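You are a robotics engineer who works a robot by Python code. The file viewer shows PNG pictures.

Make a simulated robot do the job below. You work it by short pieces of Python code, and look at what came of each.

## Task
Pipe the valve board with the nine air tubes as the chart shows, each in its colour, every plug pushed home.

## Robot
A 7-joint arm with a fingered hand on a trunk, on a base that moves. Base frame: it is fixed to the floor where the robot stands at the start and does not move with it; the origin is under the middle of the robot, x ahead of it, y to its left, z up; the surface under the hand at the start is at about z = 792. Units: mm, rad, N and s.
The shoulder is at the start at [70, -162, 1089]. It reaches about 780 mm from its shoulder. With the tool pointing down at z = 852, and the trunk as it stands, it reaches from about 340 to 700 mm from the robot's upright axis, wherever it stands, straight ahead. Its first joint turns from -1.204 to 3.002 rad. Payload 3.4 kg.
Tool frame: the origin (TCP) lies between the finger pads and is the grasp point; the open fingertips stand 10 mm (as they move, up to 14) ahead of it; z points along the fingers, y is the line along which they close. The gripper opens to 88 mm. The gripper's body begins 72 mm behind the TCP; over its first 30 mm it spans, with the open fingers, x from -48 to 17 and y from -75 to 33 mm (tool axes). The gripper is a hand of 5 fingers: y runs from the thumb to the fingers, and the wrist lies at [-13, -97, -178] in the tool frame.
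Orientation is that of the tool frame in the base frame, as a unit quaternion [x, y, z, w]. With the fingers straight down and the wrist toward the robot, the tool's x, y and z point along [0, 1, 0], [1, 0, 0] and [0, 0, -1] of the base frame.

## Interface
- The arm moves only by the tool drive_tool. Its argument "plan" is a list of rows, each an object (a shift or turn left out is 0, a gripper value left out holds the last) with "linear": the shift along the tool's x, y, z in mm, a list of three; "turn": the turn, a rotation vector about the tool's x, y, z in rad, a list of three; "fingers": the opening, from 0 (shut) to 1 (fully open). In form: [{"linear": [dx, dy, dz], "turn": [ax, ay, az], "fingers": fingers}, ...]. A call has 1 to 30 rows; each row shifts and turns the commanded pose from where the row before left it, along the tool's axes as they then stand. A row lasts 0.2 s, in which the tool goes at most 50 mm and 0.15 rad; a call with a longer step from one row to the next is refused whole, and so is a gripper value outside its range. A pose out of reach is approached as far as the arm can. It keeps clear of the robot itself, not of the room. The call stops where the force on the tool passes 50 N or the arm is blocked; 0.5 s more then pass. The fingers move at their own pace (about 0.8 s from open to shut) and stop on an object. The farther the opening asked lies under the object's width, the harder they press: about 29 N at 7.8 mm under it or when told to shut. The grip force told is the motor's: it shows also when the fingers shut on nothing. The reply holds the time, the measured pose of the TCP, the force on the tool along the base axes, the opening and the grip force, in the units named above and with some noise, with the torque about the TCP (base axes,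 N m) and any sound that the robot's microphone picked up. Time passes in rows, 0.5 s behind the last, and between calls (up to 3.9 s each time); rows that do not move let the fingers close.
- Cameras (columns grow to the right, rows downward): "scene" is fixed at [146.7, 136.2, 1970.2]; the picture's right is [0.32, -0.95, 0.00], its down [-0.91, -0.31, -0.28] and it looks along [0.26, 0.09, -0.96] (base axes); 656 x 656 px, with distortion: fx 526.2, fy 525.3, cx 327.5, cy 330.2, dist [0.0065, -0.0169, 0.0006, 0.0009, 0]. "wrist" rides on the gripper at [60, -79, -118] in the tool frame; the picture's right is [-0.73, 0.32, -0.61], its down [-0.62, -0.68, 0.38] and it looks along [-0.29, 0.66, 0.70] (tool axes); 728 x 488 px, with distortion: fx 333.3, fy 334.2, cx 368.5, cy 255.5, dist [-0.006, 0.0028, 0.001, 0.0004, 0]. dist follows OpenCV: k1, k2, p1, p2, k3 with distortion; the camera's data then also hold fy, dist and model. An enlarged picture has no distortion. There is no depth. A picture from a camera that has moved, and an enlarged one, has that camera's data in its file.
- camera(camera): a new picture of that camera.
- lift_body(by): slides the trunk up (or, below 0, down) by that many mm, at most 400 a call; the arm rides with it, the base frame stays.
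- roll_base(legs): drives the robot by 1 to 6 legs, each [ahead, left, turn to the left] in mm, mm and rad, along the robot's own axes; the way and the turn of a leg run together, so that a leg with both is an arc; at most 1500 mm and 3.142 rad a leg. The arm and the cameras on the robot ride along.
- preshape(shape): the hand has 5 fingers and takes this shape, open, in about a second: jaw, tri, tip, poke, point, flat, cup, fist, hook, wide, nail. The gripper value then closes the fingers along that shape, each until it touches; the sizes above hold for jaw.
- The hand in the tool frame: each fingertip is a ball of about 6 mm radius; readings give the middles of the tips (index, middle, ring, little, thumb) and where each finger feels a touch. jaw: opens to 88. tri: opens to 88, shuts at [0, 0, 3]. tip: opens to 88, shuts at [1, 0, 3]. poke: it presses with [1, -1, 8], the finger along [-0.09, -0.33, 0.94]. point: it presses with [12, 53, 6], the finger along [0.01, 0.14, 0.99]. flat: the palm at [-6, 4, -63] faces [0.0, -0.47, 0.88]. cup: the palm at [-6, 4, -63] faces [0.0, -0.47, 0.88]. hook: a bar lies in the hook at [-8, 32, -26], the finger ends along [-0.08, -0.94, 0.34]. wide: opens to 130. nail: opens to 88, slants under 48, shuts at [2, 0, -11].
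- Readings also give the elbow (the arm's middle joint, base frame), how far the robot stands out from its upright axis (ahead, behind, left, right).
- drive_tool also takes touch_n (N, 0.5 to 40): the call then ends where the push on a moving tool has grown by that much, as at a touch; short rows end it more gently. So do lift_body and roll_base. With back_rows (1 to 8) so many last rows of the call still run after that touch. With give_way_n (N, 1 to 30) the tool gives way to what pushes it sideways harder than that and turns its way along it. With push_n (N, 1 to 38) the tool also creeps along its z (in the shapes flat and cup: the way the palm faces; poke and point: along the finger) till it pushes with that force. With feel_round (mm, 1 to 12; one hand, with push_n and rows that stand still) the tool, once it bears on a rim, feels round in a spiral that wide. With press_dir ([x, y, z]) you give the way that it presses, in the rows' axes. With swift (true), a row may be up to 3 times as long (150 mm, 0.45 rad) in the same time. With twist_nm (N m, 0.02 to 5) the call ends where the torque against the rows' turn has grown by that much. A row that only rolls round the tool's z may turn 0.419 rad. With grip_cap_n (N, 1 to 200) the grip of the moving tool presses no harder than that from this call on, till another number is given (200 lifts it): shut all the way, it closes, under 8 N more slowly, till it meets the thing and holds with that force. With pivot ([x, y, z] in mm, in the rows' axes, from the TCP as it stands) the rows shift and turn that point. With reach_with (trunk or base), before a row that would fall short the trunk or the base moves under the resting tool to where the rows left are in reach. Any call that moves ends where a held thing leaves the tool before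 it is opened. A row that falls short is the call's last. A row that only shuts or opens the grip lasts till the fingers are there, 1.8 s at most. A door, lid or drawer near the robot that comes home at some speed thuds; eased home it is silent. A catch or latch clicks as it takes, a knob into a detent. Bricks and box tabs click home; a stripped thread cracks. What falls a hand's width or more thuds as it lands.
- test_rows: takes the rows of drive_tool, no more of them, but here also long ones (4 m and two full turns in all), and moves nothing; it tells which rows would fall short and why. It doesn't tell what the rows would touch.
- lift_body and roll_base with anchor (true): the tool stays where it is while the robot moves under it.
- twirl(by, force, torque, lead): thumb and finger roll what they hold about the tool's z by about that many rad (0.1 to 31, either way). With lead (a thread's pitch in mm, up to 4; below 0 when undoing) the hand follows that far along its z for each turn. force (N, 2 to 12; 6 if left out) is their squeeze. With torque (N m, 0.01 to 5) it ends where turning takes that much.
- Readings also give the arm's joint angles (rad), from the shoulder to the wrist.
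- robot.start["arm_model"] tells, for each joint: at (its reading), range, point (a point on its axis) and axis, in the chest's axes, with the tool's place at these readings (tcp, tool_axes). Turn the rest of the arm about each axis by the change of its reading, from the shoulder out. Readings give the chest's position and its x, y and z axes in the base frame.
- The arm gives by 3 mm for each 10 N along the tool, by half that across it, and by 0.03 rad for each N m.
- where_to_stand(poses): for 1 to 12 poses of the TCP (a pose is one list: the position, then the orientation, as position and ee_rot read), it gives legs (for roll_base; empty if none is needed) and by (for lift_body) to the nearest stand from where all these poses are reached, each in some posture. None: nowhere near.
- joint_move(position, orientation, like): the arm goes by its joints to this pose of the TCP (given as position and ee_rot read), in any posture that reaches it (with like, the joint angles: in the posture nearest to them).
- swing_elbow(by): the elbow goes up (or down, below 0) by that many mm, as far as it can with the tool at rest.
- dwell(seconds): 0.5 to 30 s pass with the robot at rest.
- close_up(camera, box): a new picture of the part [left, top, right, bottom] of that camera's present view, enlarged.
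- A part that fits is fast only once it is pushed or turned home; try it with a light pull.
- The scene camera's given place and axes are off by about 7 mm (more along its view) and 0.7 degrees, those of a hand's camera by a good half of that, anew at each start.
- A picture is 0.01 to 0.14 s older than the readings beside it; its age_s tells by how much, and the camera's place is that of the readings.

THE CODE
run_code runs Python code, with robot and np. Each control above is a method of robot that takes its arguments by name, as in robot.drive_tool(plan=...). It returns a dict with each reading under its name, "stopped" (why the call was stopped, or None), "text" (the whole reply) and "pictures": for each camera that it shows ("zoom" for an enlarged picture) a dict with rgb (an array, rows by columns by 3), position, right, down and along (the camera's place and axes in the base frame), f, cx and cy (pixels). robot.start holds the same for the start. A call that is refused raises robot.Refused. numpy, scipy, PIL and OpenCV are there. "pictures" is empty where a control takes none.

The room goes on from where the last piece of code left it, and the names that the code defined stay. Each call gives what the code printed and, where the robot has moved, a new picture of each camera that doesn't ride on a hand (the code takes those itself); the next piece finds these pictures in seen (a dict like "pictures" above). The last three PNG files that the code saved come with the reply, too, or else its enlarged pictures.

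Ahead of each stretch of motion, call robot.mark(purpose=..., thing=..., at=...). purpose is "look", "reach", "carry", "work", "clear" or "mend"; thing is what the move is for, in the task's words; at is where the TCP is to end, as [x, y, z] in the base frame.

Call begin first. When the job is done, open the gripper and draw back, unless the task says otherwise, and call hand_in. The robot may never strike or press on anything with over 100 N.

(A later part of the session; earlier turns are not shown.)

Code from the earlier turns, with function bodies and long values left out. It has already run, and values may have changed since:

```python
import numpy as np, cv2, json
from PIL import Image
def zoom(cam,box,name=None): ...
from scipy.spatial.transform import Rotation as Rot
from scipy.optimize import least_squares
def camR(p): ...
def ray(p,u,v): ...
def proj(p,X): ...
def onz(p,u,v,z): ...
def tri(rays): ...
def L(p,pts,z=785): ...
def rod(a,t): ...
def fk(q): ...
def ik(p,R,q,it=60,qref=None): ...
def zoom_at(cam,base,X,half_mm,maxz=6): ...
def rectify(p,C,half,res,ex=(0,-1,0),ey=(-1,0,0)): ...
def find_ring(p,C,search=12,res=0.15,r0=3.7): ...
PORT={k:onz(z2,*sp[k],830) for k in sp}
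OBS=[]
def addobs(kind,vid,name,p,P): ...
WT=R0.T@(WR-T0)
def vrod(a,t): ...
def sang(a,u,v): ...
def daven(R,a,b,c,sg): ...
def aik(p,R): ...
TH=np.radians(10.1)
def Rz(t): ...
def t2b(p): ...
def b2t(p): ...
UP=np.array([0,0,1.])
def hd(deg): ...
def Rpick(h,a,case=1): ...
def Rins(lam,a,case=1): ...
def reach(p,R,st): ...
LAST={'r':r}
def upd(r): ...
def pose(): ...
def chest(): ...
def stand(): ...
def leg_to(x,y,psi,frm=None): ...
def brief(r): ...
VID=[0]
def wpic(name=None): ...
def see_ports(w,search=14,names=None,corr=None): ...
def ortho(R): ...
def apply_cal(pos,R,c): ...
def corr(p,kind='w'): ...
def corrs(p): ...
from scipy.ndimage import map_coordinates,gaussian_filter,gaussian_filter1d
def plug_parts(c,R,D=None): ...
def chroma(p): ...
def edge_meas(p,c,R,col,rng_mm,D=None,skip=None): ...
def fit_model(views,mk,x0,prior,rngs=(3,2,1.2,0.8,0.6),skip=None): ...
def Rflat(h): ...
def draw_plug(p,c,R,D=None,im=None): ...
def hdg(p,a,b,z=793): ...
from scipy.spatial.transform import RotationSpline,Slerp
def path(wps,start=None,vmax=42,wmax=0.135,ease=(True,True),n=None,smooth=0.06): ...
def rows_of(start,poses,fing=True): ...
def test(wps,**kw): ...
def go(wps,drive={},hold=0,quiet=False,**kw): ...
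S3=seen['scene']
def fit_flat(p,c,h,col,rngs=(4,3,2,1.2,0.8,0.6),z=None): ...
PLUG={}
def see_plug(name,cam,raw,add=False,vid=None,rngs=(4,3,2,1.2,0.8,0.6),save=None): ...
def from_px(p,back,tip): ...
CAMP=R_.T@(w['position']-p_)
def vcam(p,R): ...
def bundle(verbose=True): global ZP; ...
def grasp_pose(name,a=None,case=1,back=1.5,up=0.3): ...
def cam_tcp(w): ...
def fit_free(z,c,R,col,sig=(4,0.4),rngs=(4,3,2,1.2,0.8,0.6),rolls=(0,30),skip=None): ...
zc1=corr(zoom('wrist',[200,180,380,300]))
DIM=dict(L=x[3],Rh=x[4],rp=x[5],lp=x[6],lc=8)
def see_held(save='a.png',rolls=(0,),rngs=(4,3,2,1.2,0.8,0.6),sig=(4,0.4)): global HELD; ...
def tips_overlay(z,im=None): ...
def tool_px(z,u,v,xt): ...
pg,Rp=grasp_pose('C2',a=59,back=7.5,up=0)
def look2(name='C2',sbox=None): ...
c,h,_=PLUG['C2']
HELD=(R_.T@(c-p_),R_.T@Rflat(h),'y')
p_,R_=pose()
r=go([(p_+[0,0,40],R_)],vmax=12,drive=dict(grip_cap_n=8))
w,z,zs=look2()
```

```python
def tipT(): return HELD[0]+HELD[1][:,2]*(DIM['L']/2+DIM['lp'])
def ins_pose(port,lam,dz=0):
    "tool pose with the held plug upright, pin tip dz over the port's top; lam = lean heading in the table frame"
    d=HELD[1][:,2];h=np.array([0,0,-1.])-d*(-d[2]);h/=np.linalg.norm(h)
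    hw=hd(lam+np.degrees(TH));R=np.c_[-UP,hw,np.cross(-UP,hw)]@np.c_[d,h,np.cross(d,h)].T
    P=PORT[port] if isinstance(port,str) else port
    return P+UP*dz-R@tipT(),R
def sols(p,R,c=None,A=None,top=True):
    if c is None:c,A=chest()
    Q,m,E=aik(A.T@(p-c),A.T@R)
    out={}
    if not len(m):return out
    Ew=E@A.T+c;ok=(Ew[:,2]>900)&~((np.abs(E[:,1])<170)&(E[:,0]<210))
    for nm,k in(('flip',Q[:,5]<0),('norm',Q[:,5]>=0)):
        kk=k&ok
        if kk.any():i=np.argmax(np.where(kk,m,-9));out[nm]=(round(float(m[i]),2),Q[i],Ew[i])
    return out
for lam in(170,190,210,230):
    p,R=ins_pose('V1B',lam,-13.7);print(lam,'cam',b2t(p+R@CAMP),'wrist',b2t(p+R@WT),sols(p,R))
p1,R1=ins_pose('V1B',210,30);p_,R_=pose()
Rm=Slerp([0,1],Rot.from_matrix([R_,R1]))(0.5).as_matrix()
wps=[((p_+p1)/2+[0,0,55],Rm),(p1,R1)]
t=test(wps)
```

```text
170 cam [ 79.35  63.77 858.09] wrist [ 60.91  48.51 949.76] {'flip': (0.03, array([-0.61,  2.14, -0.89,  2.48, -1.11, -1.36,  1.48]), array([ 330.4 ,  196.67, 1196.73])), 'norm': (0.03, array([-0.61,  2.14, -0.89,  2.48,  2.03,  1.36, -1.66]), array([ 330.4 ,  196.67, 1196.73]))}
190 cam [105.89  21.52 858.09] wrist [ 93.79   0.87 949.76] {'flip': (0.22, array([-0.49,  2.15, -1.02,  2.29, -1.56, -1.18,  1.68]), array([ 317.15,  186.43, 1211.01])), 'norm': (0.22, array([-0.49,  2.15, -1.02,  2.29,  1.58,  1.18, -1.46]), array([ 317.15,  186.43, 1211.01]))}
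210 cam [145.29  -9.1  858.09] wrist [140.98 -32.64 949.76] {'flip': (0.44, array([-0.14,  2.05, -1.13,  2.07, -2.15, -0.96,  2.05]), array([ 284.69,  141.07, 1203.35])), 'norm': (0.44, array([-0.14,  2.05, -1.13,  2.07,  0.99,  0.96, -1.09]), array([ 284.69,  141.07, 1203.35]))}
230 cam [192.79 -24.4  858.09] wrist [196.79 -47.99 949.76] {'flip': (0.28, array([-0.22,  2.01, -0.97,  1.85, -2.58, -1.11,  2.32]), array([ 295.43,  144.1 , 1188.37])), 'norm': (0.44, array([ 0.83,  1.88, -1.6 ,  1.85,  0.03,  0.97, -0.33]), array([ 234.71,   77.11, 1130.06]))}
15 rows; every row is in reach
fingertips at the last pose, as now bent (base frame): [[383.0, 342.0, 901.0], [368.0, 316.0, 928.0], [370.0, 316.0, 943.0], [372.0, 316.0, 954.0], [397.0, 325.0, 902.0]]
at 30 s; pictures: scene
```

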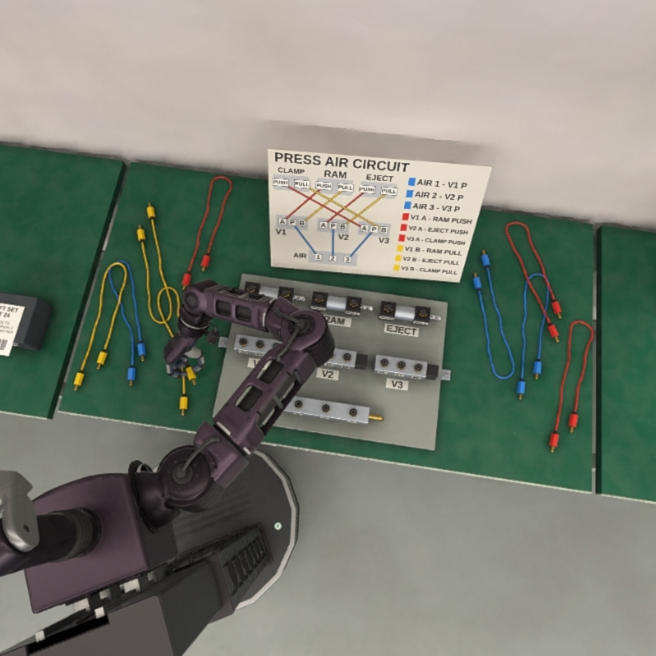

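```python
def track(ps,q=None,c=None,A=None,show=True):
    "dynamic programme over swivel: smallest joint travel with margin"
    if c is None:c,A=chest()
    q=np.array(LAST['r']['joint angles']) if q is None else q
    prevQ=q[None];cost=np.zeros(1);hist=[]
    for p,R,_ in ps:
        Q,m,E=aik(A.T@(p-c),A.T@R)
        if not len(m): 
            if show:print('no solution at',p)
            return None
        Ew=E@A.T+c
        D=((Q[:,None]-prevQ[None])**2).sum(2)*3+cost[None];j=D.argmin(1)
        cost=D.min(1)+2*np.maximum(0,0.3-m)**2+np.maximum(0,(930-Ew[:,2])/100)**2+((np.abs(E[:,1])<170)&(E[:,0]<210))*3;hist.append((Q,m,Ew,j));prevQ=Q
    i=cost.argmin();out=[]
    for Q,m,Ew,j in hist[::-1]: out.append((Q[i],m[i],Ew[i]));i=j[i]
    out=out[::-1];qs=np.array([q]+[o[0] for o in out]);step=np.abs(np.diff(qs,axis=0)).max()
    if show:
        for o in out[::max(1,len(out)//5)]+[out[-1]]:print(o[0],round(o[1],2),b2t(o[2]))
        print('max step',step)
    return dict(q=out[-1][0],margin=min(o[1] for o in out),end=out[-1][1],step=step,cost=cost.min(),elbow=min(o[2][2] for o in out))
track(path(wps)[1])
c,A=chest();Q,m,E=aik(A.T@(p1-c),A.T@R1)
for q,mm,e in list(zip(Q,m,E))[::2]:print(q,round(mm,2),b2t(A@e+c))
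```

```text
[ 1.48  1.11 -1.86  1.92  2.25 -1.17 -0.92] 0.25 [ 180.39   30.1  1061.79]
[ 1.68  1.39 -1.88  2.14  2.11 -1.11 -1.  ] 0.3 [ 128.44  -40.19 1085.35]
[ 1.86  1.72 -1.86  2.28  2.03 -1.12 -1.2 ] 0.23 [  49.56  -96.77 1072.5 ]
[ 1.88  2.02 -1.87  2.3   2.03 -0.98 -1.64] 0.22 [ -34.64 -122.6  1044.82]
[ 2.16  2.3  -2.06  2.19  2.08 -1.03 -2.12] 0.26 [ -98.01 -107.64  969.41]
[ 2.14  2.34 -2.08  2.14  2.18 -0.99 -2.32] 0.23 [-109.8  -106.08  966.97]
max step 0.17696785783126856
[-0.55  2.35 -1.06  2.14  1.21  1.35 -1.2 ] 0.07 [ 127.52   30.05 1248.18]
[-0.36  2.28 -1.09  2.14  1.12  1.2  -1.14] 0.21 [ 100.76   -0.29 1251.  ]
[-0.16  2.22 -1.14  2.14  1.02  1.06 -1.05] 0.35 [  72.62  -29.2  1247.04]
[ 0.06  2.16 -1.22  2.14  0.9   0.92 -0.94] 0.38 [  43.93  -55.81 1236.43]
[ 0.31  2.12 -1.33  2.14  0.74  0.8  -0.79] 0.38 [  15.57  -79.31 1219.48]
[ 0.58  2.1  -1.46  2.14  0.54  0.71 -0.6 ] 0.38 [ -11.6   -98.98 1196.7 ]
[ 0.86  2.09 -1.6   2.14  0.29  0.64 -0.36] 0.38 [ -36.75 -114.23 1168.8 ]
[ 1.14  2.11 -1.74  2.14  0.    0.62 -0.09] 0.38 [ -59.12 -124.59 1136.61]
[ 1.4   2.14 -1.86  2.14 -0.28  0.64  0.18] 0.38 [ -78.03 -129.76 1101.12]
[ 1.64  2.18 -1.95  2.14 -0.54  0.71  0.42] 0.38 [ -92.9  -129.57 1063.4 ]
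[ 1.86  2.24 -2.02  2.14 -0.74  0.8   0.61] 0.32 [-103.29 -124.02 1024.61]
[ 2.05  2.31 -2.07  2.14 -0.9   0.92  0.76] 0.26 [-108.87 -113.29  985.91]
[ 2.23  2.37 -2.09  2.14 -1.02  1.06  0.87] 0.19 [-109.47  -97.71  948.49]
[ 2.39  2.45 -2.1   2.14 -1.12  1.2   0.96] 0.12 [-105.09  -77.74  913.48]
[ 2.55  2.52 -2.09  2.14 -1.21  1.35  1.02] 0.05 [-95.85 -53.99 881.94]
[-0.46  2.31 -1.07  2.14 -1.97 -1.27  1.97] 0.14 [ 114.37   14.76 1250.44]
[-0.27  2.25 -1.11  2.14 -2.06 -1.13  2.05] 0.29 [  86.81  -14.98 1249.87]
[-0.05  2.19 -1.18  2.14 -2.18 -0.99  2.14] 0.38 [  58.28  -42.84 1242.55]
[ 0.18  2.14 -1.27  2.14 -2.32 -0.86  2.27] 0.38 [  29.65  -67.99 1228.72]
[ 0.44  2.11 -1.39  2.14 -2.5  -0.75  2.44] 0.37 [   1.78  -89.66 1208.78]
[ 0.72  2.09 -1.53  2.14 -2.72 -0.67  2.65] 0.14 [ -24.48 -107.19 1183.34]
[ 1.4   2.14 -1.86  2.14  2.86 -0.64 -2.96] 0.01 [ -78.03 -129.76 1101.12]
[ 1.64  2.18 -1.95  2.14  2.61 -0.71 -2.72] 0.26 [ -92.9  -129.57 1063.4 ]
[ 1.86  2.24 -2.02  2.14  2.4  -0.8  -2.53] 0.32 [-103.29 -124.02 1024.61]
[ 2.05  2.31 -2.07  2.14  2.24 -0.92 -2.38] 0.26 [-108.87 -113.29  985.91]
[ 2.23  2.37 -2.09  2.14  2.12 -1.06 -2.27] 0.19 [-109.47  -97.71  948.49]
[ 2.39  2.45 -2.1   2.14  2.02 -1.2  -2.19] 0.12 [-105.09  -77.74  913.48]
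[ 2.55  2.52 -2.09  2.14  1.93 -1.35 -2.12] 0.05 [-95.85 -53.99 881.94]
[ 2.68  0.83  2.07  2.14  1.17  1.27 -1.17] 0.14 [ 114.37   14.76 1250.44]
[ 2.88  0.89  2.03  2.14  1.08  1.13 -1.09] 0.09 [  86.81  -14.98 1249.87]
[-1.    0.8   1.06  2.14 -0.96  0.99  0.82] 0.15 [-109.8  -106.08  966.97]
[-0.83  0.73  1.04  2.14 -1.08  1.13  0.92] 0.29 [-107.9   -88.24  930.61]
[-0.67  0.66  1.05  2.14 -1.17  1.27  0.99] 0.14 [-101.06  -66.3   897.21]
[ 2.59  0.79  2.09  2.14 -1.93 -1.35  1.94] 0.06 [ 127.52   30.05 1248.18]
[ 2.78  0.86  2.05  2.14 -2.02 -1.2   2.01] 0.19 [ 100.76   -0.29 1251.  ]
[-1.09  0.84  1.07  2.14  2.24 -0.92 -2.38] 0.06 [-108.87 -113.29  985.91]
[-0.91  0.77  1.05  2.14  2.12 -1.06 -2.27] 0.24 [-109.47  -97.71  948.49]
[-0.75  0.7   1.04  2.14  2.02 -1.2  -2.19] 0.21 [-105.09  -77.74  913.48]
[-0.59  0.63  1.05  2.14  1.93 -1.35 -2.12] 0.07 [-95.85 -53.99 881.94]
at 30 s; pictures: none, as the robot has not moved
```

```python
robot.mark(purpose='carry',thing='plug of the yellow air tube',at=ins_pose('V1B',210,-13.7)[0].tolist())
r=go(wps);print(r['elbow'],r['fingertips'])
w=wpic();print(see_ports(w,corr=corr,search=8));Image.fromarray(w['rgb']).save('a.png')
z=see_held('b.png')
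zs=corrs(zoom('scene',[110,220,350,460],'c.png'))
```

```text
time: 34.5 | position: [396.1, 341.9, 897.7] | force: [0.2, 0.0, 0.7] | torque: [-0.04, 0.0, 0.01] | opening: 8.5 | grip_force: 8.0 | joint angles: [1.967, 2.283, -2.037, 2.15, 2.297, -0.867, -2.428] | stopped: None
    touch : [[3.3, 4.7, -10.5], None, None, None, [1.8, -8.6, -11.3]]
    joints allow a turn about the tool's z of : [1.047, -1.571]
   off [-0.4  -2.16  1.51] [-0.16 -0.43 -0.34]
[108.5, 46.2, 1001.0] [[3.4, 7.5, -10.5], [-7.8, -2.5, -49.2], [-20.4, -3.7, -55.1], [-31.4, -5.6, -59.0], [2.5, -13.9, -12.3]]
{'CLAMP_PUSH': ([-0.4, 0.6], 0.82), 'CLAMP_PULL': ([-0.3, 0.5], 0.86), 'V1A': ([-0.3, 0.2], 0.87), 'V1P': ([-0.3, 0.2], 0.87), 'V1B': ([-0.3, 0.2], 0.86)}
held c [ 11.66  -7.23 -16.39] axis [ 0.98 -0.13  0.14] a 81.6 yaw -7.6 hexx [-0.12 -0.99 -0.06] tip [ 37.86 -10.75 -12.52] (51, 0.07)
at 35 s; pictures: scene, a.png, b.png, c.png
```

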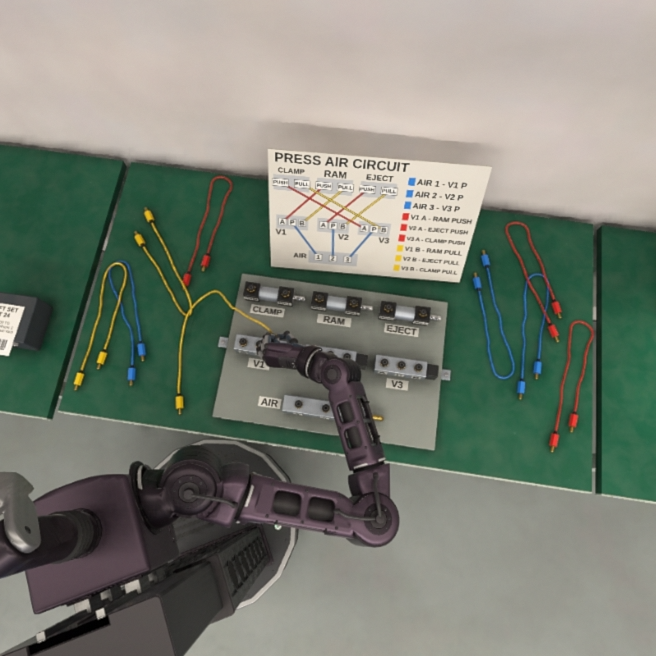

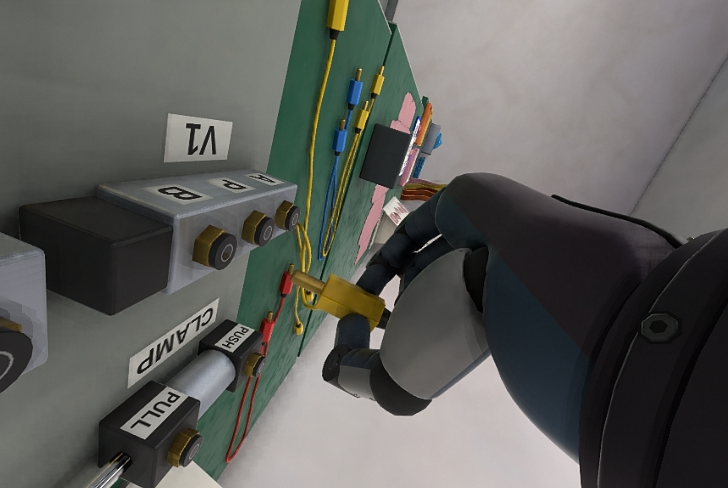

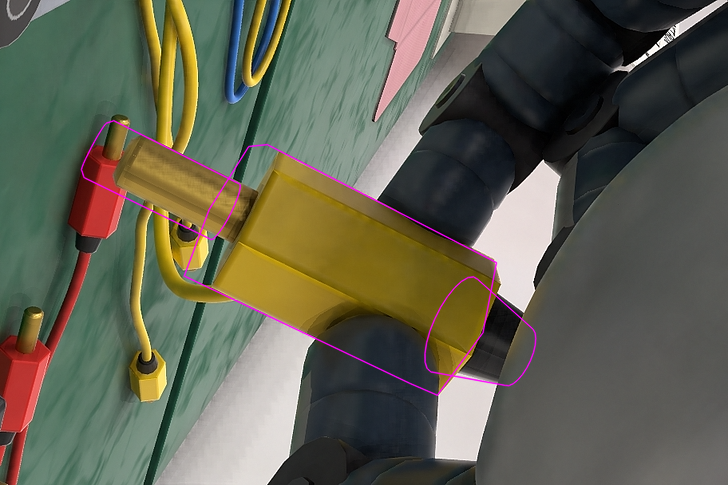

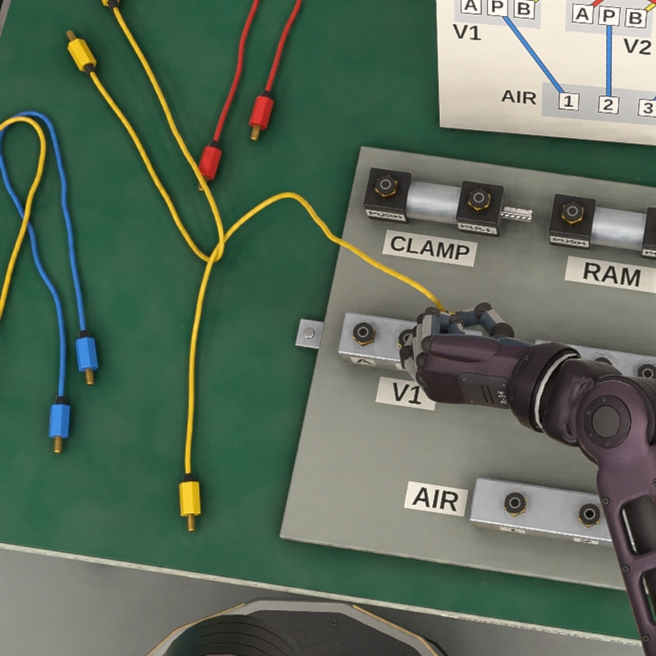

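```python
def feats(p):
    if '_f' not in p:
        f=gaussian_filter(p['rgb'].astype(np.float32),(1,1,0));s=f.sum(2)+25
        p['_f']=np.dstack([(f[...,0]-f[...,2])/s,(f[...,0]-f[...,1])/s,0.12*np.log(s)])
    return p['_f']
def pluglike(F,col,k):
    rb,rg=F[...,0],F[...,1]
    if k==1: return (rb>0.1)&(rg>-0.02)&(rg<0.2)
    return {'y':(rb>0.2)&(rg>-0.03)&(rg<0.18),'r':(rb>0.2)&(rg>0.2),'b':(rb<-0.22)}[col]
def edge_meas(p,c,R,col,rng_mm,D=None,skip=None):
    parts=plug_parts(c,R,D);uv=[proj(p,q) for q in parts]
    hs=[cv2.convexHull(u.astype(np.float32),returnPoints=False).ravel() for u in uv]
    poly=[u[h].astype(np.float32) for u,h in zip(uv,hs)]
    ppm=p['f']/((c-p['position'])@p['along']);F=feats(p);H,W=F.shape[:2];cand=[]
    d=max(6,int(1.0*ppm));ts=np.arange(-rng_mm*ppm-d/2-1,rng_mm*ppm+d/2+1.01,0.5)
    for k in(0,1):
        h=hs[k];cen=uv[k][h].mean(0)
        for i,j in zip(h,np.roll(h,-1)):
            a,b=uv[k][i],uv[k][j];Ln=np.linalg.norm(b-a)
            if Ln<0.25*ppm:continue
            n=np.array([b[1]-a[1],a[0]-b[0]])/Ln
            if n@(a-cen)<0:n=-n
            m=max(1,int(Ln/ppm/(0.9 if k==0 else 0.7)))
            for t in(np.arange(m)+0.5)/m:
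                q=a+t*(b-a)
                if not(5<q[0]<W-5 and 5<q[1]<H-5):continue
                if any(cv2.pointPolygonTest(poly[o],(float(q[0]),float(q[1])),True)>-0.6*ppm for o in range(3) if o!=k):continue
                if skip is not None and skip(q):continue
                cand.append((k,i,j,t,n,q))
    if not cand:return []
    N=np.array([x[4] for x in cand]);Qq=np.array([x[5] for x in cand]);K=np.array([x[0] for x in cand])
    XY=(Qq[:,None]+ts[None,:,None]*N[:,None]).astype(np.float32)
    pr=cv2.remap(F,XY[...,0],XY[...,1],cv2.INTER_LINEAR,borderMode=cv2.BORDER_REPLICATE)
    g=np.linalg.norm(gaussian_filter1d(pr,2,axis=1,order=1),axis=2)
    pl=np.where(K[:,None]==0,pluglike(pr,col,0),pluglike(pr,col,1))
    ins=np.roll(pl,d,1);ou=np.roll(pl,-d,1)
    sc=np.minimum(g,0.03)*ins*np.where(ou,0.25,1)*np.exp(-0.5*(ts/(rng_mm*ppm*1.2))**2)*(g>=np.roll(g,1,1))*(g>=np.roll(g,-1,1));sc[:,:d]=0;sc[:,-d:]=0
    ii=sc.argmax(1);out=[]
    for x,i_,s_,g_ in zip(cand,ii,sc,g):
        if s_[i_]>0.002:
            den=g_[i_-1]-2*g_[i_]+g_[i_+1];sub=0.5*(g_[i_-1]-g_[i_+1])/den if den<0 else 0
            out.append((x[0],x[1],x[2],x[3],x[4],x[5]+(ts[i_]+0.5*sub)*x[4],ppm))
    return out
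def inliers(z,c,R,col):
    M=edge_meas(z,c,R,col,0.5);b,pn,_=plug_parts(c,R);uv=proj(z,np.r_[b,pn])
    e=np.array([((uv[12*m[0]+m[1]]*(1-m[3])+uv[12*m[0]+m[2]]*m[3]-m[5])@m[4])/m[6] for m in M]);return float(np.exp(-0.5*(e/0.1)**2).sum())
HELD0=(np.array([7.02,-2.53,-9.89]),None)
d0=np.array([0.87,-0.02,0.49]);d0/=np.linalg.norm(d0);x0_=np.array([-0.13,-0.97,0.2]);x0_-=d0*(x0_@d0);x0_/=np.linalg.norm(x0_)
HELD=(np.array([7.02,-2.53,-9.89]),np.c_[x0_,np.cross(d0,x0_),d0],'y')
def see_held(save='a.png',starts=((0,0,0),(8,0,0),(-8,0,0),(0,6,0),(0,-6,0),(16,0,0)),rngs=(2.5,1.5,1.0,0.6,0.5),box=(252,228,432,348),verbose=True,sigp=1.5):
    global HELD
    z0=zoom('wrist',list(box));p,R=cam_tcp(z0);z=corr(z0);piv=np.array([2.3,HELD[0][1],-11.3]);res=[]
    for pit,yw,ro in starts:
        d=HELD[1][:,2];hh=np.cross([0,1,0],d);hh/=np.linalg.norm(hh)
        G=rod(np.array([0,1.,0]),np.radians(pit))@rod(hh,np.radians(yw));Rb=G@HELD[1]@Rz(np.radians(ro));cb=G@(HELD[0]-piv)
        def mk(x,i):
            G2=Rot.from_rotvec(x[3:]).as_matrix();return p+R@(piv+x[:3]+G2@cb),R@G2@Rb,DIM
        x,e=fit_model([(z,HELD[2],0)],mk,np.zeros(6),lambda x:np.r_[x[:3]/sigp,x[3:]/0.3],rngs)
        cf,Rf,_=mk(x,0);res.append((inliers(z,cf,Rf,HELD[2]),cf,Rf,e[0]))
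    res.sort(key=lambda t:-t[0]);s,cf,Rf,e=res[0]
    HELD=(R.T@(cf-p),R.T@Rf,HELD[2]);d=HELD[1][:,2]
    if verbose:print('held c',HELD[0],'a %.1f yaw %.1f'%(np.degrees(np.arctan2(d[0],d[2])),np.degrees(np.arcsin(d[1]))),'hexx',HELD[1][:,0],'tip',tipT(),e,[round(t[0]) for t in res],'| world tip',p+R@tipT(),'axis',R@d)
    if save:Image.fromarray(draw_plug(z,cf,Rf)).save(save)
    LAST['tcp']=(p,R);return z
z=see_held();z=see_held('b.png')
bundle()
```

```text
held c [  7.63  -2.45 -10.64] a 72.4 yaw -2.0 hexx [-0.1  -0.97  0.21] tip [33.09 -3.38 -2.57] (93, 0.06) [70, 69, 69, 68, 16, 11] | world tip [384.94 328.92 870.96] axis [-0.14 -0.15 -0.98]
held c [  7.69  -2.57 -10.83] a 71.0 yaw -1.1 hexx [-0.09 -0.97  0.22] tip [32.95 -3.08 -2.11] (93, 0.06) [71, 69, 68, 68, 68, 68] | world tip [385.12 329.45 870.86] axis [-0.13 -0.12 -0.98]
rms mm 0.07058181882850609 max 0.2425823346373832
w [4.44 1.24 0.89] [ 0.28 -0.11 -0.08] +- [0.4  0.51 0.5 ] [0.09 0.08 0.06]
s [-0.89  0.35 -5.36] [-0.25 -0.24  0.49] ZP 787.4632814274192 0.6030191912971241
CLAMP_PUSH [500.95 438.94 838.08] [0.43 0.43 0.51]
EJECT_PULL [574.62  46.54 838.07] [0.74 0.58 0.52]
V1A [374.58 409.01 838.07] [0.32 0.34 0.46]
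V2P [411.05 214.74 838.08] [0.42 0.36 0.46]
V3B [447.66  20.43 838.08] [0.6  0.53 0.46]
AIR2 [294.83 184.81 838.86] [1.32 3.21 3.39]
view corr [0.08 0.1  0.1  0.25 0.32 0.06]
at 35 s; pictures: a.png, b.png
```

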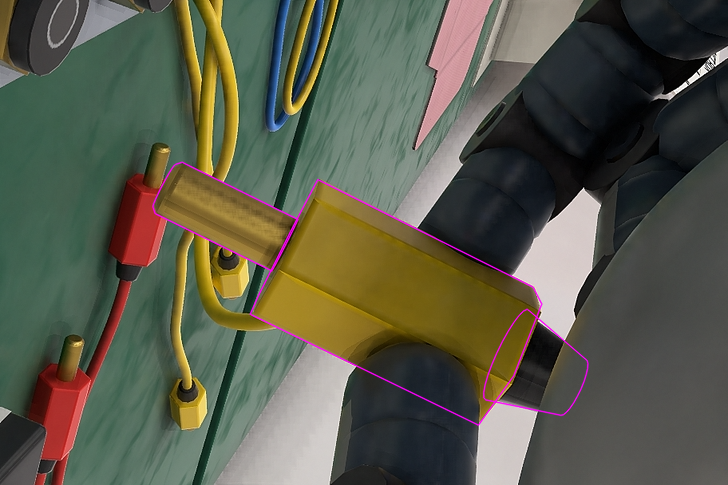

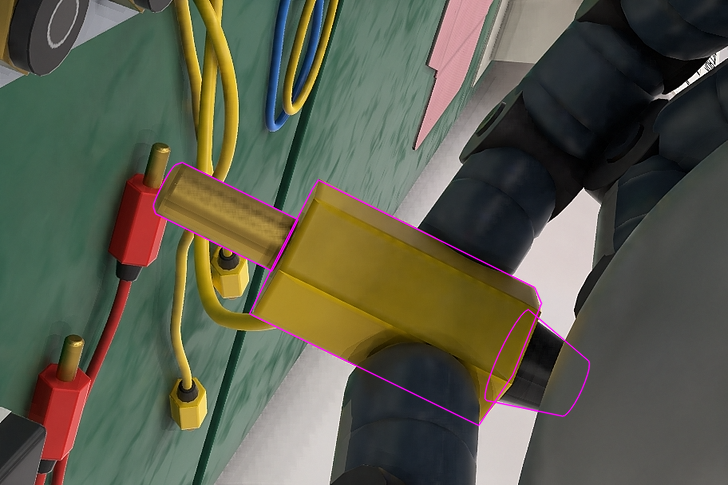

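```python
p,R=ins_pose('V1B',210,-13.7);print('cam at home',b2t(p+R@CAMP),'wrist',b2t(p+R@WT),sols(p,R))
p1,R1=ins_pose('V1B',210,6)
r=go([(p1,R1)],vmax=10,wmax=0.06,drive=dict(grip_cap_n=14),hold=1);print(r['fingertips'])
z=see_held(starts=((0,0,0),(6,0,0),(-6,0,0)));print(PORT['V1B'])
w=wpic();print(see_ports(w,corr=corr,search=5));Image.fromarray(w['rgb']).save('b.png')
```

```text
cam at home [146.61  -7.94 835.63] wrist [128.   -39.93 922.85] {'flip': (0.47, array([ 0.41,  1.93, -1.53,  2.04, -2.32, -0.91,  2.02]), array([ 246.77,   91.87, 1160.05])), 'norm': (0.47, array([ 0.41,  1.93, -1.53,  2.04,  0.83,  0.91, -1.12]), array([ 246.77,   91.87, 1160.05]))}
time: 37.1 | position: [397.0, 345.5, 875.0] | force: [-0.3, 0.3, 0.4] | torque: [0.02, 0.02, -0.03] | opening: 7.8 | grip_force: 13.9 | joint angles: [2.145, 2.398, -2.222, 2.08, 2.332, -0.89, -2.7] | stopped: None
    touch : [[1.6, 4.2, -10.3], None, None, None, [1.9, -10.8, -10.7]]
    joints allow a turn about the tool's z of : [0.698, -1.396]
   off [0.22 0.95 0.41] [-0.24  0.04 -0.23]
[[3.4, 7.5, -10.5], [-7.8, -2.5, -49.2], [-21.7, -3.2, -54.3], [-31.4, -5.6, -59.0], [2.1, -12.9, -12.0]]
held c [ 7.46 -0.54 -7.33] a 72.6 yaw -2.0 hexx [-0.12 -0.96  0.27] tip [32.95 -1.45  0.64] (76, 0.03) [57, 56, 52] | world tip [390.57 337.88 842.94] axis [-0.02 -0.03 -1.  ]
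[388.57 334.49 838.08]
{'V1A': ([-1.2, -1.2], 0.76), 'V2A': ([-1.7, -0.4], 0.8)}
at 37 s; pictures: scene, a.png, b.png
```

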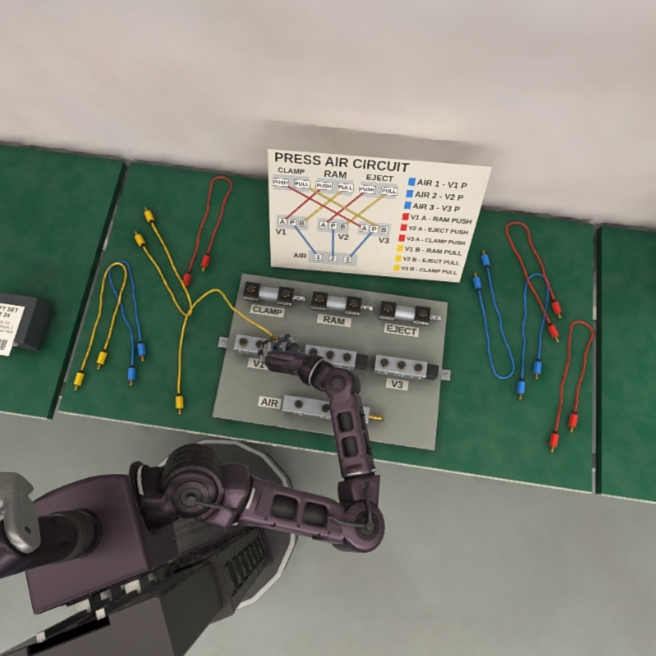

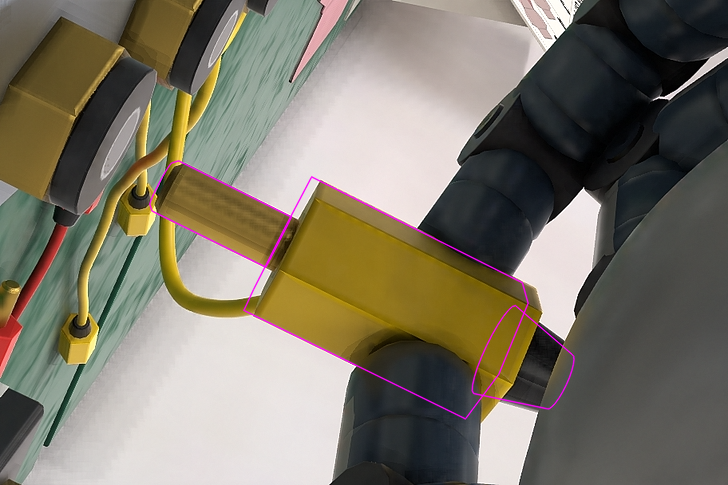

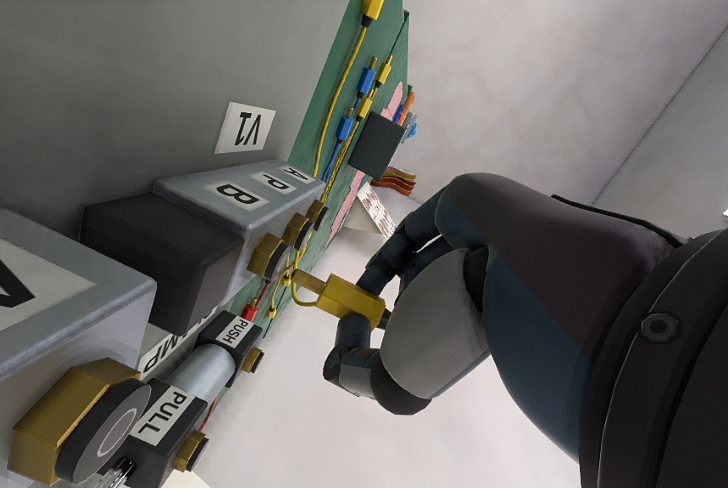

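```python
OBS[:]=[o for o in OBS if not(o[0]=='w' and o[1]==VID[0])]
def see_held(save='a.png',starts=((0,0,0),(6,0,0),(-6,0,0),(12,0,0),(-12,0,0),(0,5,0),(0,-5,0),(20,0,0)),box=(252,228,432,348),verbose=True,sigp=1.0,port=None):
    global HELD
    z0=zoom('wrist',list(box));p,R=cam_tcp(z0);z=corr(z0);res=[]
    def run(H,pit,yw,ro,rngs):
        piv=np.array([2.3,H[0][1],-11.3]) if LAST['r']['shape']=='nail' else np.array([0,H[0][1],2.5])
        d=H[1][:,2];hh=np.cross([0,1,0],d);hh/=np.linalg.norm(hh)
        G=rod(np.array([0,1.,0]),np.radians(pit))@rod(hh,np.radians(yw));Rb=G@H[1]@Rz(np.radians(ro));cb=G@(H[0]-piv)
        def mk(x,i):
            G2=Rot.from_rotvec(x[3:]).as_matrix();return p+R@(piv+x[:3]+G2@cb),R@G2@Rb,DIM
        x,e=fit_model([(z,HELD[2],0)],mk,np.zeros(6),lambda x:np.r_[x[:3]/sigp,x[3:]/0.3],rngs)
        cf,Rf,_=mk(x,0);res.append((inliers(z,cf,Rf,HELD[2]),cf,Rf,e[0]))
    for s_ in starts: run(HELD,*s_,(1.4,1.0,0.6,0.5))
    run(HELD,0,0,0,(0.7,0.6,0.5,0.5));run(HELD,0,0,0,(3,2,1.2,0.7,0.5))
    res.sort(key=lambda t:-t[0]);H=(R.T@(res[0][1]-p),R.T@res[0][2])
    for s_ in((3,0,0),(-3,0,0),(0,0,12),(0,0,-12)): run(H,*s_,(0.9,0.6,0.5))
    res.sort(key=lambda t:-t[0]);s,cf,Rf,e=res[0]
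    HELD=(R.T@(cf-p),R.T@Rf,HELD[2]);d=HELD[1][:,2]
    tips=np.array([R.T@(t[1]+t[2][:,2]*(DIM['L']/2+DIM['lp'])-p) for t in res if t[0]>0.92*s])
    if verbose:print('held c',HELD[0],'a %.1f yaw %.1f'%(np.degrees(np.arctan2(d[0],d[2])),np.degrees(np.arcsin(d[1]))),'hexx',HELD[1][:,0],'tip',tipT(),'+-',tips.std(0),e,[round(t[0]) for t in res[:5]],'| world axis',R@d,*(('tip-port',p+R@tipT()-PORT[port]) if port else ()))
    if save:
        im=draw_plug(z,cf,Rf)
        if port:
            a=np.linspace(0,2*np.pi,40)
            for rr in(3.9,8):cv2.polylines(im,[(proj(z,PORT[port]+rr*np.c_[np.cos(a),np.sin(a),0*a])*8).astype(np.int32)],True,(0,255,255),1,cv2.LINE_AA,3)
        Image.fromarray(im).save(save)
    LAST['tcp']=(p,R);return z
HELD=(np.array([7.66,-2.5,-10.7]),rod(np.array([0,1.,0]),np.radians(-1))@HELD[1],'y')
z=see_held(port='V1B');z=see_held(None,port='V1B')
zz=zoom('wrist',[240,232,362,314],'b.png')
```

```text
held c [ 6.61 -1.29 -8.95] a 71.5 yaw -1.3 hexx [-0.1  -0.97  0.24] tip [31.94 -1.9  -0.47] +- [0.16 0.32 0.59] (82, 0.04) [66, 65, 61, 60, 59] | world axis [-0.01 -0.01 -1.  ] tip-port [1.75 2.58 6.17]
held c [ 6.55 -1.14 -8.74] a 71.6 yaw -1.4 hexx [-0.11 -0.96  0.25] tip [31.89 -1.78 -0.29] +- [0.19 0.31 0.51] (84, 0.04) [66, 63, 63, 63, 63] | world axis [-0.01 -0.01 -1.  ] tip-port [1.82 2.78 6.16]
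at 37 s; pictures: a.png, b.png
```

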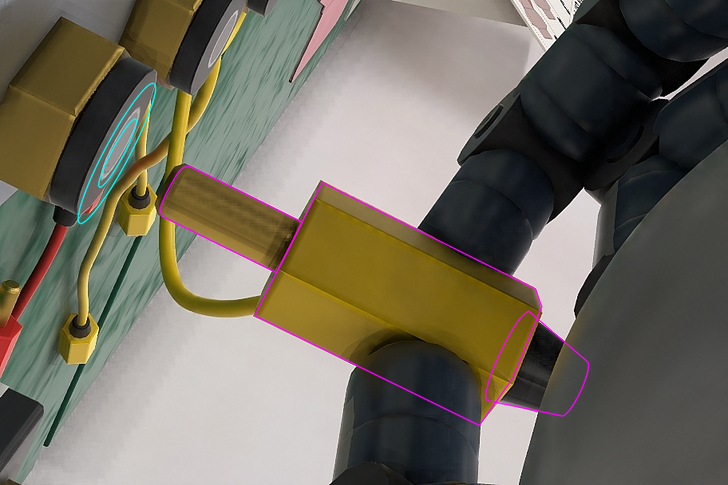

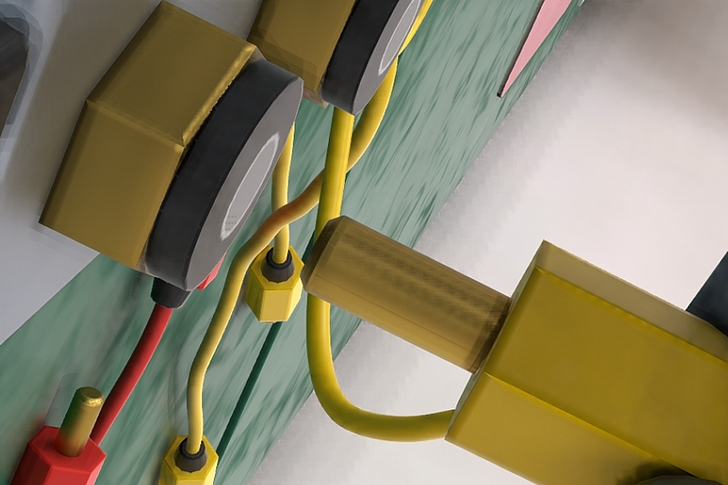

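```python
def fit_model(views,mk,x0,prior,rngs=(3,2,1.2,0.8,0.6),skip=None):
    x=np.r_[np.array(x0,float),0]
    for rg in rngs:
        M=[edge_meas(p,*mk(x[:-1],ix)[:2],col,rg,mk(x[:-1],ix)[2],skip) for p,col,ix in views]
        arr=[(np.array([[0,12][m[0]]+m[1] for m in mm],int),np.array([[0,12][m[0]]+m[2] for m in mm],int),np.array([m[3] for m in mm])[:,None],np.array([m[4] for m in mm]).reshape(-1,2),np.array([m[5] for m in mm]).reshape(-1,2),np.array([m[6] for m in mm])) for mm in M]
        def f(x,raw=False):
            e=[]
            for (p,col,ix),(I,J,T,N,Qm,PP) in zip(views,arr):
                if not len(I):e.append(np.zeros(0));continue
                b,pn,_=plug_parts(*mk(x[:-1],ix));uv=proj(p,np.r_[b,pn]);e.append((((uv[I]*(1-T)+uv[J]*T)-Qm)*N).sum(1)/PP+x[-1])
            if raw:return e
            r_=np.concatenate(e)/0.15;fs=max(1,rg*1.5)
            return np.r_[np.sign(r_)*fs*np.sqrt(np.log1p((r_/fs)**2)),prior(x[:-1]),x[-1]/(0.1 if rg<1 else 0.02)]
        x=least_squares(f,x,method='lm' if len(f(x))>len(x) else 'trf').x
    LAST['bias']=x[-1]
    return x[:-1],[(len(e),round(float(np.median(np.abs(e))),2) if len(e) else None,round(float(x[-1]),2)) for e in f(x,True)]
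def inliers(z,c,R,col):
    M=edge_meas(z,c,R,col,0.5);b,pn,_=plug_parts(c,R);uv=proj(z,np.r_[b,pn])
    e=np.array([((uv[12*m[0]+m[1]]*(1-m[3])+uv[12*m[0]+m[2]]*m[3]-m[5])@m[4])/m[6] for m in M])+LAST['bias'];return float(np.exp(-0.5*(e/0.1)**2).sum())
def plug_parts(c,R,D=None):
    D=D or DIM
    a=np.arange(6)*np.pi/3;h=np.c_[np.cos(a),np.sin(a),np.zeros(6)]*D['Rh']
    body=np.r_[h+[0,0,D['L']/2],h-[0,0,D['L']/2]]
    a=np.arange(24)*np.pi/12;u=np.c_[np.cos(a),np.sin(a),np.zeros(24)]
    pin=np.r_[u*D['rp']+[0,0,D['L']/2],u*D['rp']+[0,0,D['L']/2+D['lp']-1.1],u*(D['rp']-0.8)+[0,0,D['L']/2+D['lp']]]
    cone=np.r_[u*5.2-[0,0,D['L']/2],u*3.2-[0,0,D['L']/2+D['lc']]]
    return [q@R.T+c for q in(body,pin,cone)]
x0=np.r_[PLUG['C1'][0][:2],PLUG['C1'][1],26,8,3,14]
mk=lambda x,i:(np.r_[x[:2],787.0],Rflat(x[2]),dict(L=x[3],Rh=x[4],rp=x[5],lp=x[6],lc=8))
zc1b=dict(zc1);zc1b.pop('_f',None)
x,e=fit_model([(zc1b,'y',0)],mk,x0,lambda x:(x-x0)/[20,20,1,2,2,0.02,2]);print(x,e)
def local_port(z,P,search=2.0):
    "port position corrected across the line of sight, from its ring in this picture"
    g=gaussian_filter(z['rgb'].astype(np.float32).mean(2),1);a=np.linspace(0,2*np.pi,60,endpoint=False);u=np.c_[np.cos(a),np.sin(a),0*a]
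    dep=(P-z['position'])@z['along'];ppm=z['f']/dep;sh=np.arange(-search*ppm,search*ppm+.1,0.5);DU,DV=np.meshgrid(sh,sh)
    def samp(rr):
        uv=proj(z,P+rr*u);return map_coordinates(g,[uv[:,1]+DV[...,None],uv[:,0]+DU[...,None]],order=1,mode='nearest')
    sc=np.sqrt(np.clip(samp(3.8)-samp(5.4),0,60)).mean(2);sc=gaussian_filter(sc,1.5);i,j=np.unravel_index(sc.argmax(),sc.shape)
    return P+(DU[i,j]*z['right']+DV[i,j]*z['down'])/ppm,float(sc[i,j])
DIM=dict(L=26,Rh=8.1,rp=3.0,lp=14,lc=8)
z=see_held(port='V1B');z=see_held(None,port='V1B')
Pl,s=local_port(z,PORT['V1B']);print(Pl-PORT['V1B'],s)
```

```text
[206.   492.21  -2.54  26.     8.15   3.    13.99] [(104, 0.02, -0.04)]
held c [ 6.35 -1.08 -8.66] a 74.1 yaw -2.9 hexx [-0.13 -0.95  0.29] tip [32.27 -2.43 -1.25] +- [0.3  0.38 0.53] (86, 0.02, -0.08) [65, 65, 64, 64, 64] | world axis [-0.02 -0.06 -1.  ] tip-port [1.43 1.62 6.1 ]
held c [  7.37  -2.26 -10.3 ] a 73.2 yaw -2.4 hexx [-0.12 -0.96  0.26] tip [33.2  -3.39 -2.52] +- [0.25 0.58 0.87] (86, 0.03, -0.11) [64, 64, 64, 64, 64] | world axis [-0.02 -0.04 -1.  ] tip-port [ 0.88 -0.06  5.63]
[-0.99  0.18 -0.17] 6.4178009033203125
at 37 s; pictures: a.png
```

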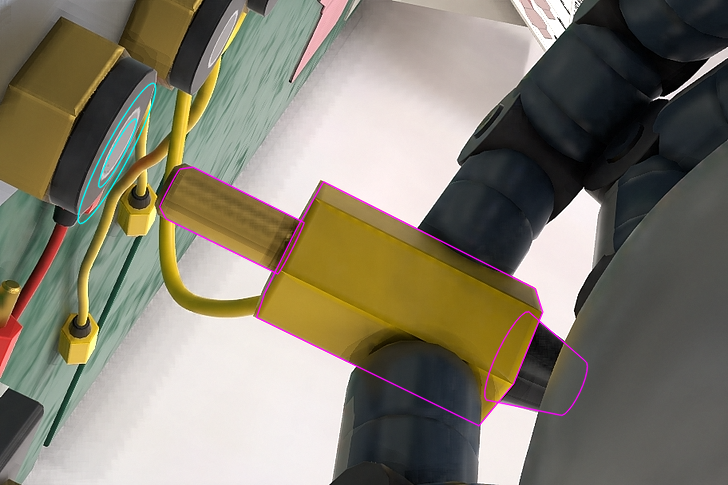

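```python
REFP=np.array([2.84,-2.43,-12.24])
def snap_depth(ref,wgt=0.7):
    "slide the held estimate along the line of sight so that its axis passes the known pinch point"
    global HELD
    v=HELD[0]-CAMP;v/=np.linalg.norm(v);d=HELD[1][:,2];Pp=np.eye(3)-np.outer(d,d)
    t=(Pp@v)@(Pp@(ref-HELD[0]))/((Pp@v)@(Pp@v));HELD=(HELD[0]+wgt*t*v,HELD[1],HELD[2]);return t
print(snap_depth(REFP))
p_,R_=LAST['tcp'];err=p_+R_@tipT()-Pl;print('err',err,'pose diff',p_-pose()[0])
robot.mark(purpose='work',thing='plug of the yellow air tube into V1 B',at=(p_-err-[0,0,14]).tolist())
p0,R0p=pose();ax=R_@HELD[1][:,2];G=Rot.from_rotvec(np.cross(ax,-UP)*0.6).as_matrix();Rn=G@R0p
tipw=p0+R0p@tipT()-err
r=go([(tipw+[0,0,3]-Rn@tipT(),Rn),(tipw+[0,0,-8]-Rn@tipT(),Rn)],drive=dict(touch_n=4),vmax=2.0,smooth=0.02,ease=(False,False))
z=see_held(port='V1B');Pl,s=local_port(z,PORT['V1B']);print(Pl-PORT['V1B'],s)
```

```text
-0.6720000238852714
err [ 1.73 -0.68  5.75] pose diff [ 0.93 -0.44 -0.72]
time: 39.4 | position: [395.0, 345.4, 863.0] | force: [-0.4, -0.2, -3.0] | torque: [-0.01, -0.02, 0.03] | opening: 7.8 | grip_force: 14.5 | joint angles: [2.187, 2.431, -2.271, 2.051, 2.342, -0.915, -2.759] | stopped: stopped in row 8: the force on the tool changed by as much as was asked; the commanded pose now lies on the row's line, as far along as the tool got
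    touch : [[2.2, 3.6, -10.6], None, None, None, [1.9, -10.3, -11.5]]
    joints allow a turn about the tool's z of : [0.698, -1.396]
    stopped in row 8 : the force on the tool changed by as much as was asked; the commanded pose now lies on the row's line, as far along as the tool got
   off [0.07 0.05 1.37] [0.26 0.18 0.45]
held c [  7.71  -2.39 -10.37] a 74.8 yaw -4.0 hexx [-0.14 -0.95  0.27] tip [33.7  -4.27 -3.3 ] +- [0.02 0.02 0.03] (61, 0.02, -0.14) [48, 47, 46, 45, 45] | world axis [-0.01 -0.05 -1.  ] tip-port [-0.11 -0.29 -6.92]
[ 2.21 -0.26 -1.11] 1.784241795539856
at 39 s; pictures: scene, a.png
```

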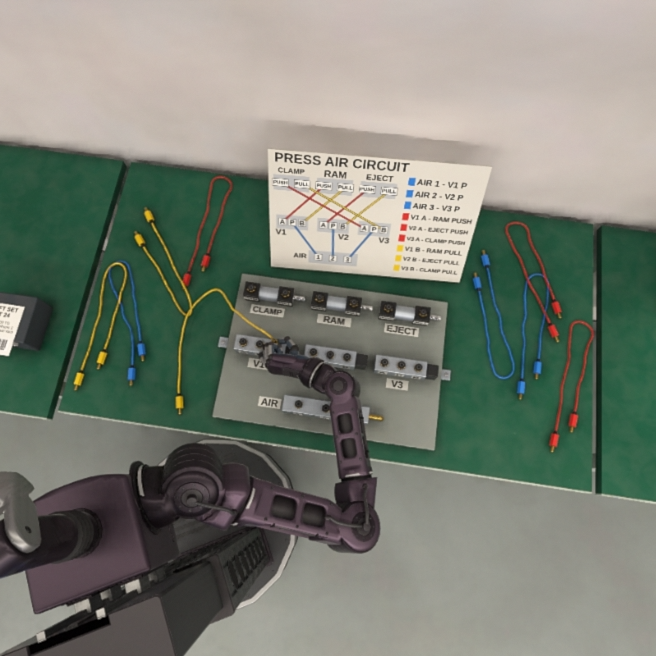

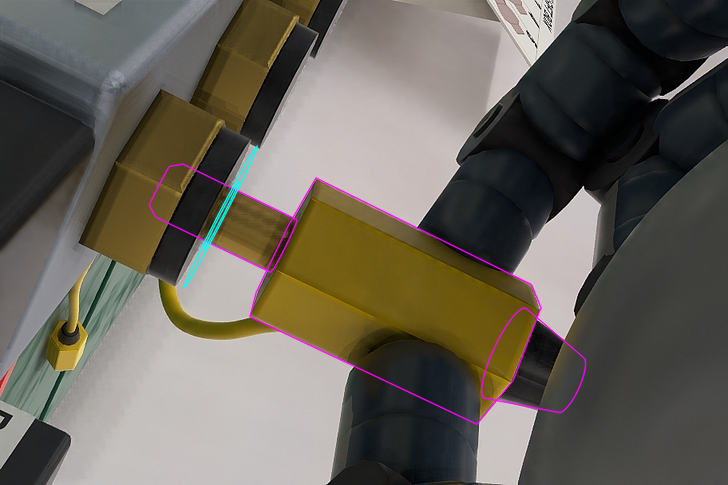

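```python
for i in range(4):
    p0,R0p=pose()
    r=upd(robot.drive_tool(plan=[{'linear':(R0p.T@np.array([0,0,-1.5])).tolist()}]*2,touch_n=18))
    print(r['position'],r['force'],r['grip_force'],r['opening'],r['stopped'],{k:v for k,v in r.items() if k not in robot.start and k not in('touch',"joints allow a turn about the tool's z of")})
    if r['stopped'] or r['force'][2]>14:break
z=see_held(port='V1B')
```

```text
[395.6, 345.2, 862.0] [1.2, 0.0, 1.6] 13.8 7.8 None {}
[395.0, 345.4, 859.8] [-0.6, 0.9, 5.8] 14.3 7.8 None {}
[395.5, 345.1, 858.9] [-0.2, 0.0, 10.7] 14.0 7.8 None {}
[394.1, 344.0, 858.5] [1.3, 1.1, 13.8] 13.5 7.8 None {}
held c [ 6.4  -1.75 -9.98] a 70.8 yaw -5.1 hexx [-0.19 -0.93  0.3 ] tip [31.8  -4.17 -1.14] +- [0.18 0.4  0.62] (57, 0.03, -0.1) [43, 43, 43, 43, 42] | world axis [ 0.06 -0.02 -1.  ] tip-port [ -0.02   1.16 -11.32]
at 43 s; pictures: scene, a.png
```

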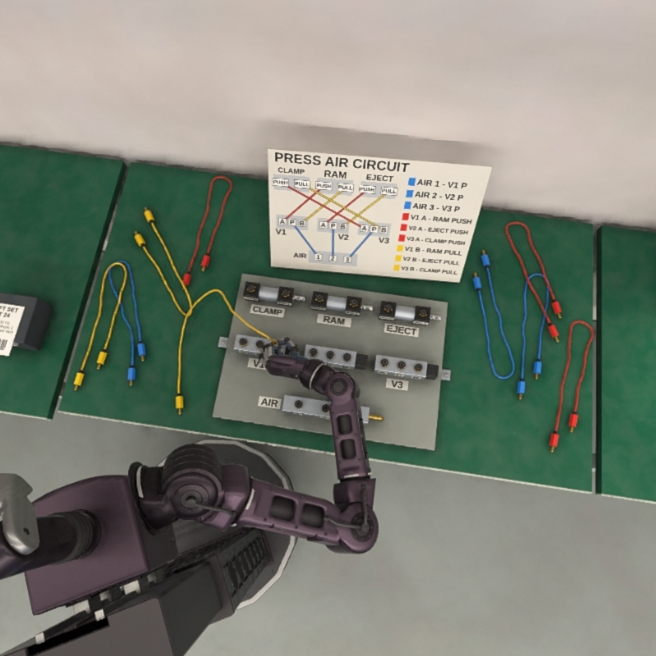

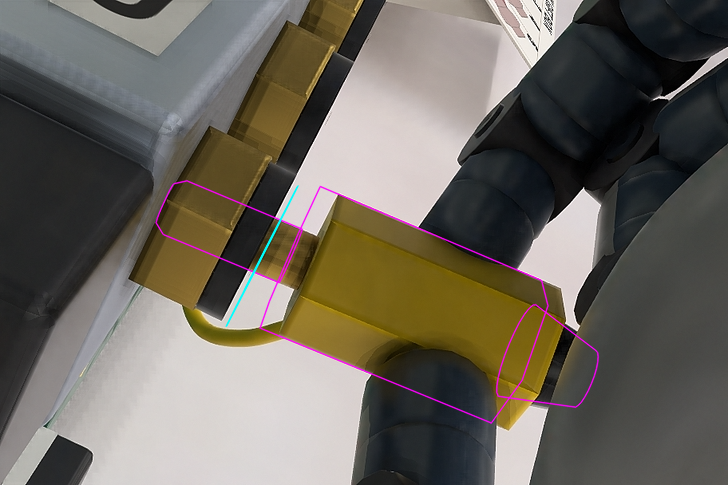

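```python
for i in range(3):
    p0,R0p=pose()
    r=upd(robot.drive_tool(plan=[{'linear':(R0p.T@np.array([0,0,-1.5])).tolist()}]*2,grip_cap_n=22))
    print(r['position'],r['force'],r['grip_force'],r['opening'],r['stopped'],r['fingertips'][0],r['fingertips'][4],{k:v for k,v in r.items() if k not in robot.start and k not in("joints allow a turn about the tool's z of",)})
    if r['stopped'] or r['force'][2]>21:break
z=corr(zoom('wrist',[252,228,432,348],'a.png'))
```

```text
[395.4, 344.2, 853.9] [2.6, -0.7, 17.1] 22.5 7.8 None [3.4, 7.5, -10.5] [-2.1, -12.4, -12.9] {'touch': [[2.6, 4.8, -10.5], None, None, None, [-1.1, -8.0, -11.4]]}
[394.8, 345.4, 853.9] [3.3, -0.4, 20.9] 21.8 7.2 None [3.4, 7.5, -10.5] [-2.3, -11.6, -13.5] {'touch': [[2.5, 5.4, -10.1], None, None, None, [-3.4, -8.7, -13.2]]}
[395.2, 345.7, 851.7] [1.9, -2.0, 24.1] 21.7 7.2 None [3.4, 7.5, -10.5] [-4.0, -11.6, -13.1] {'touch': [[3.5, 5.1, -11.2], None, None, None, [-4.0, -8.6, -12.9]]}
at 45 s; pictures: scene, a.png
```

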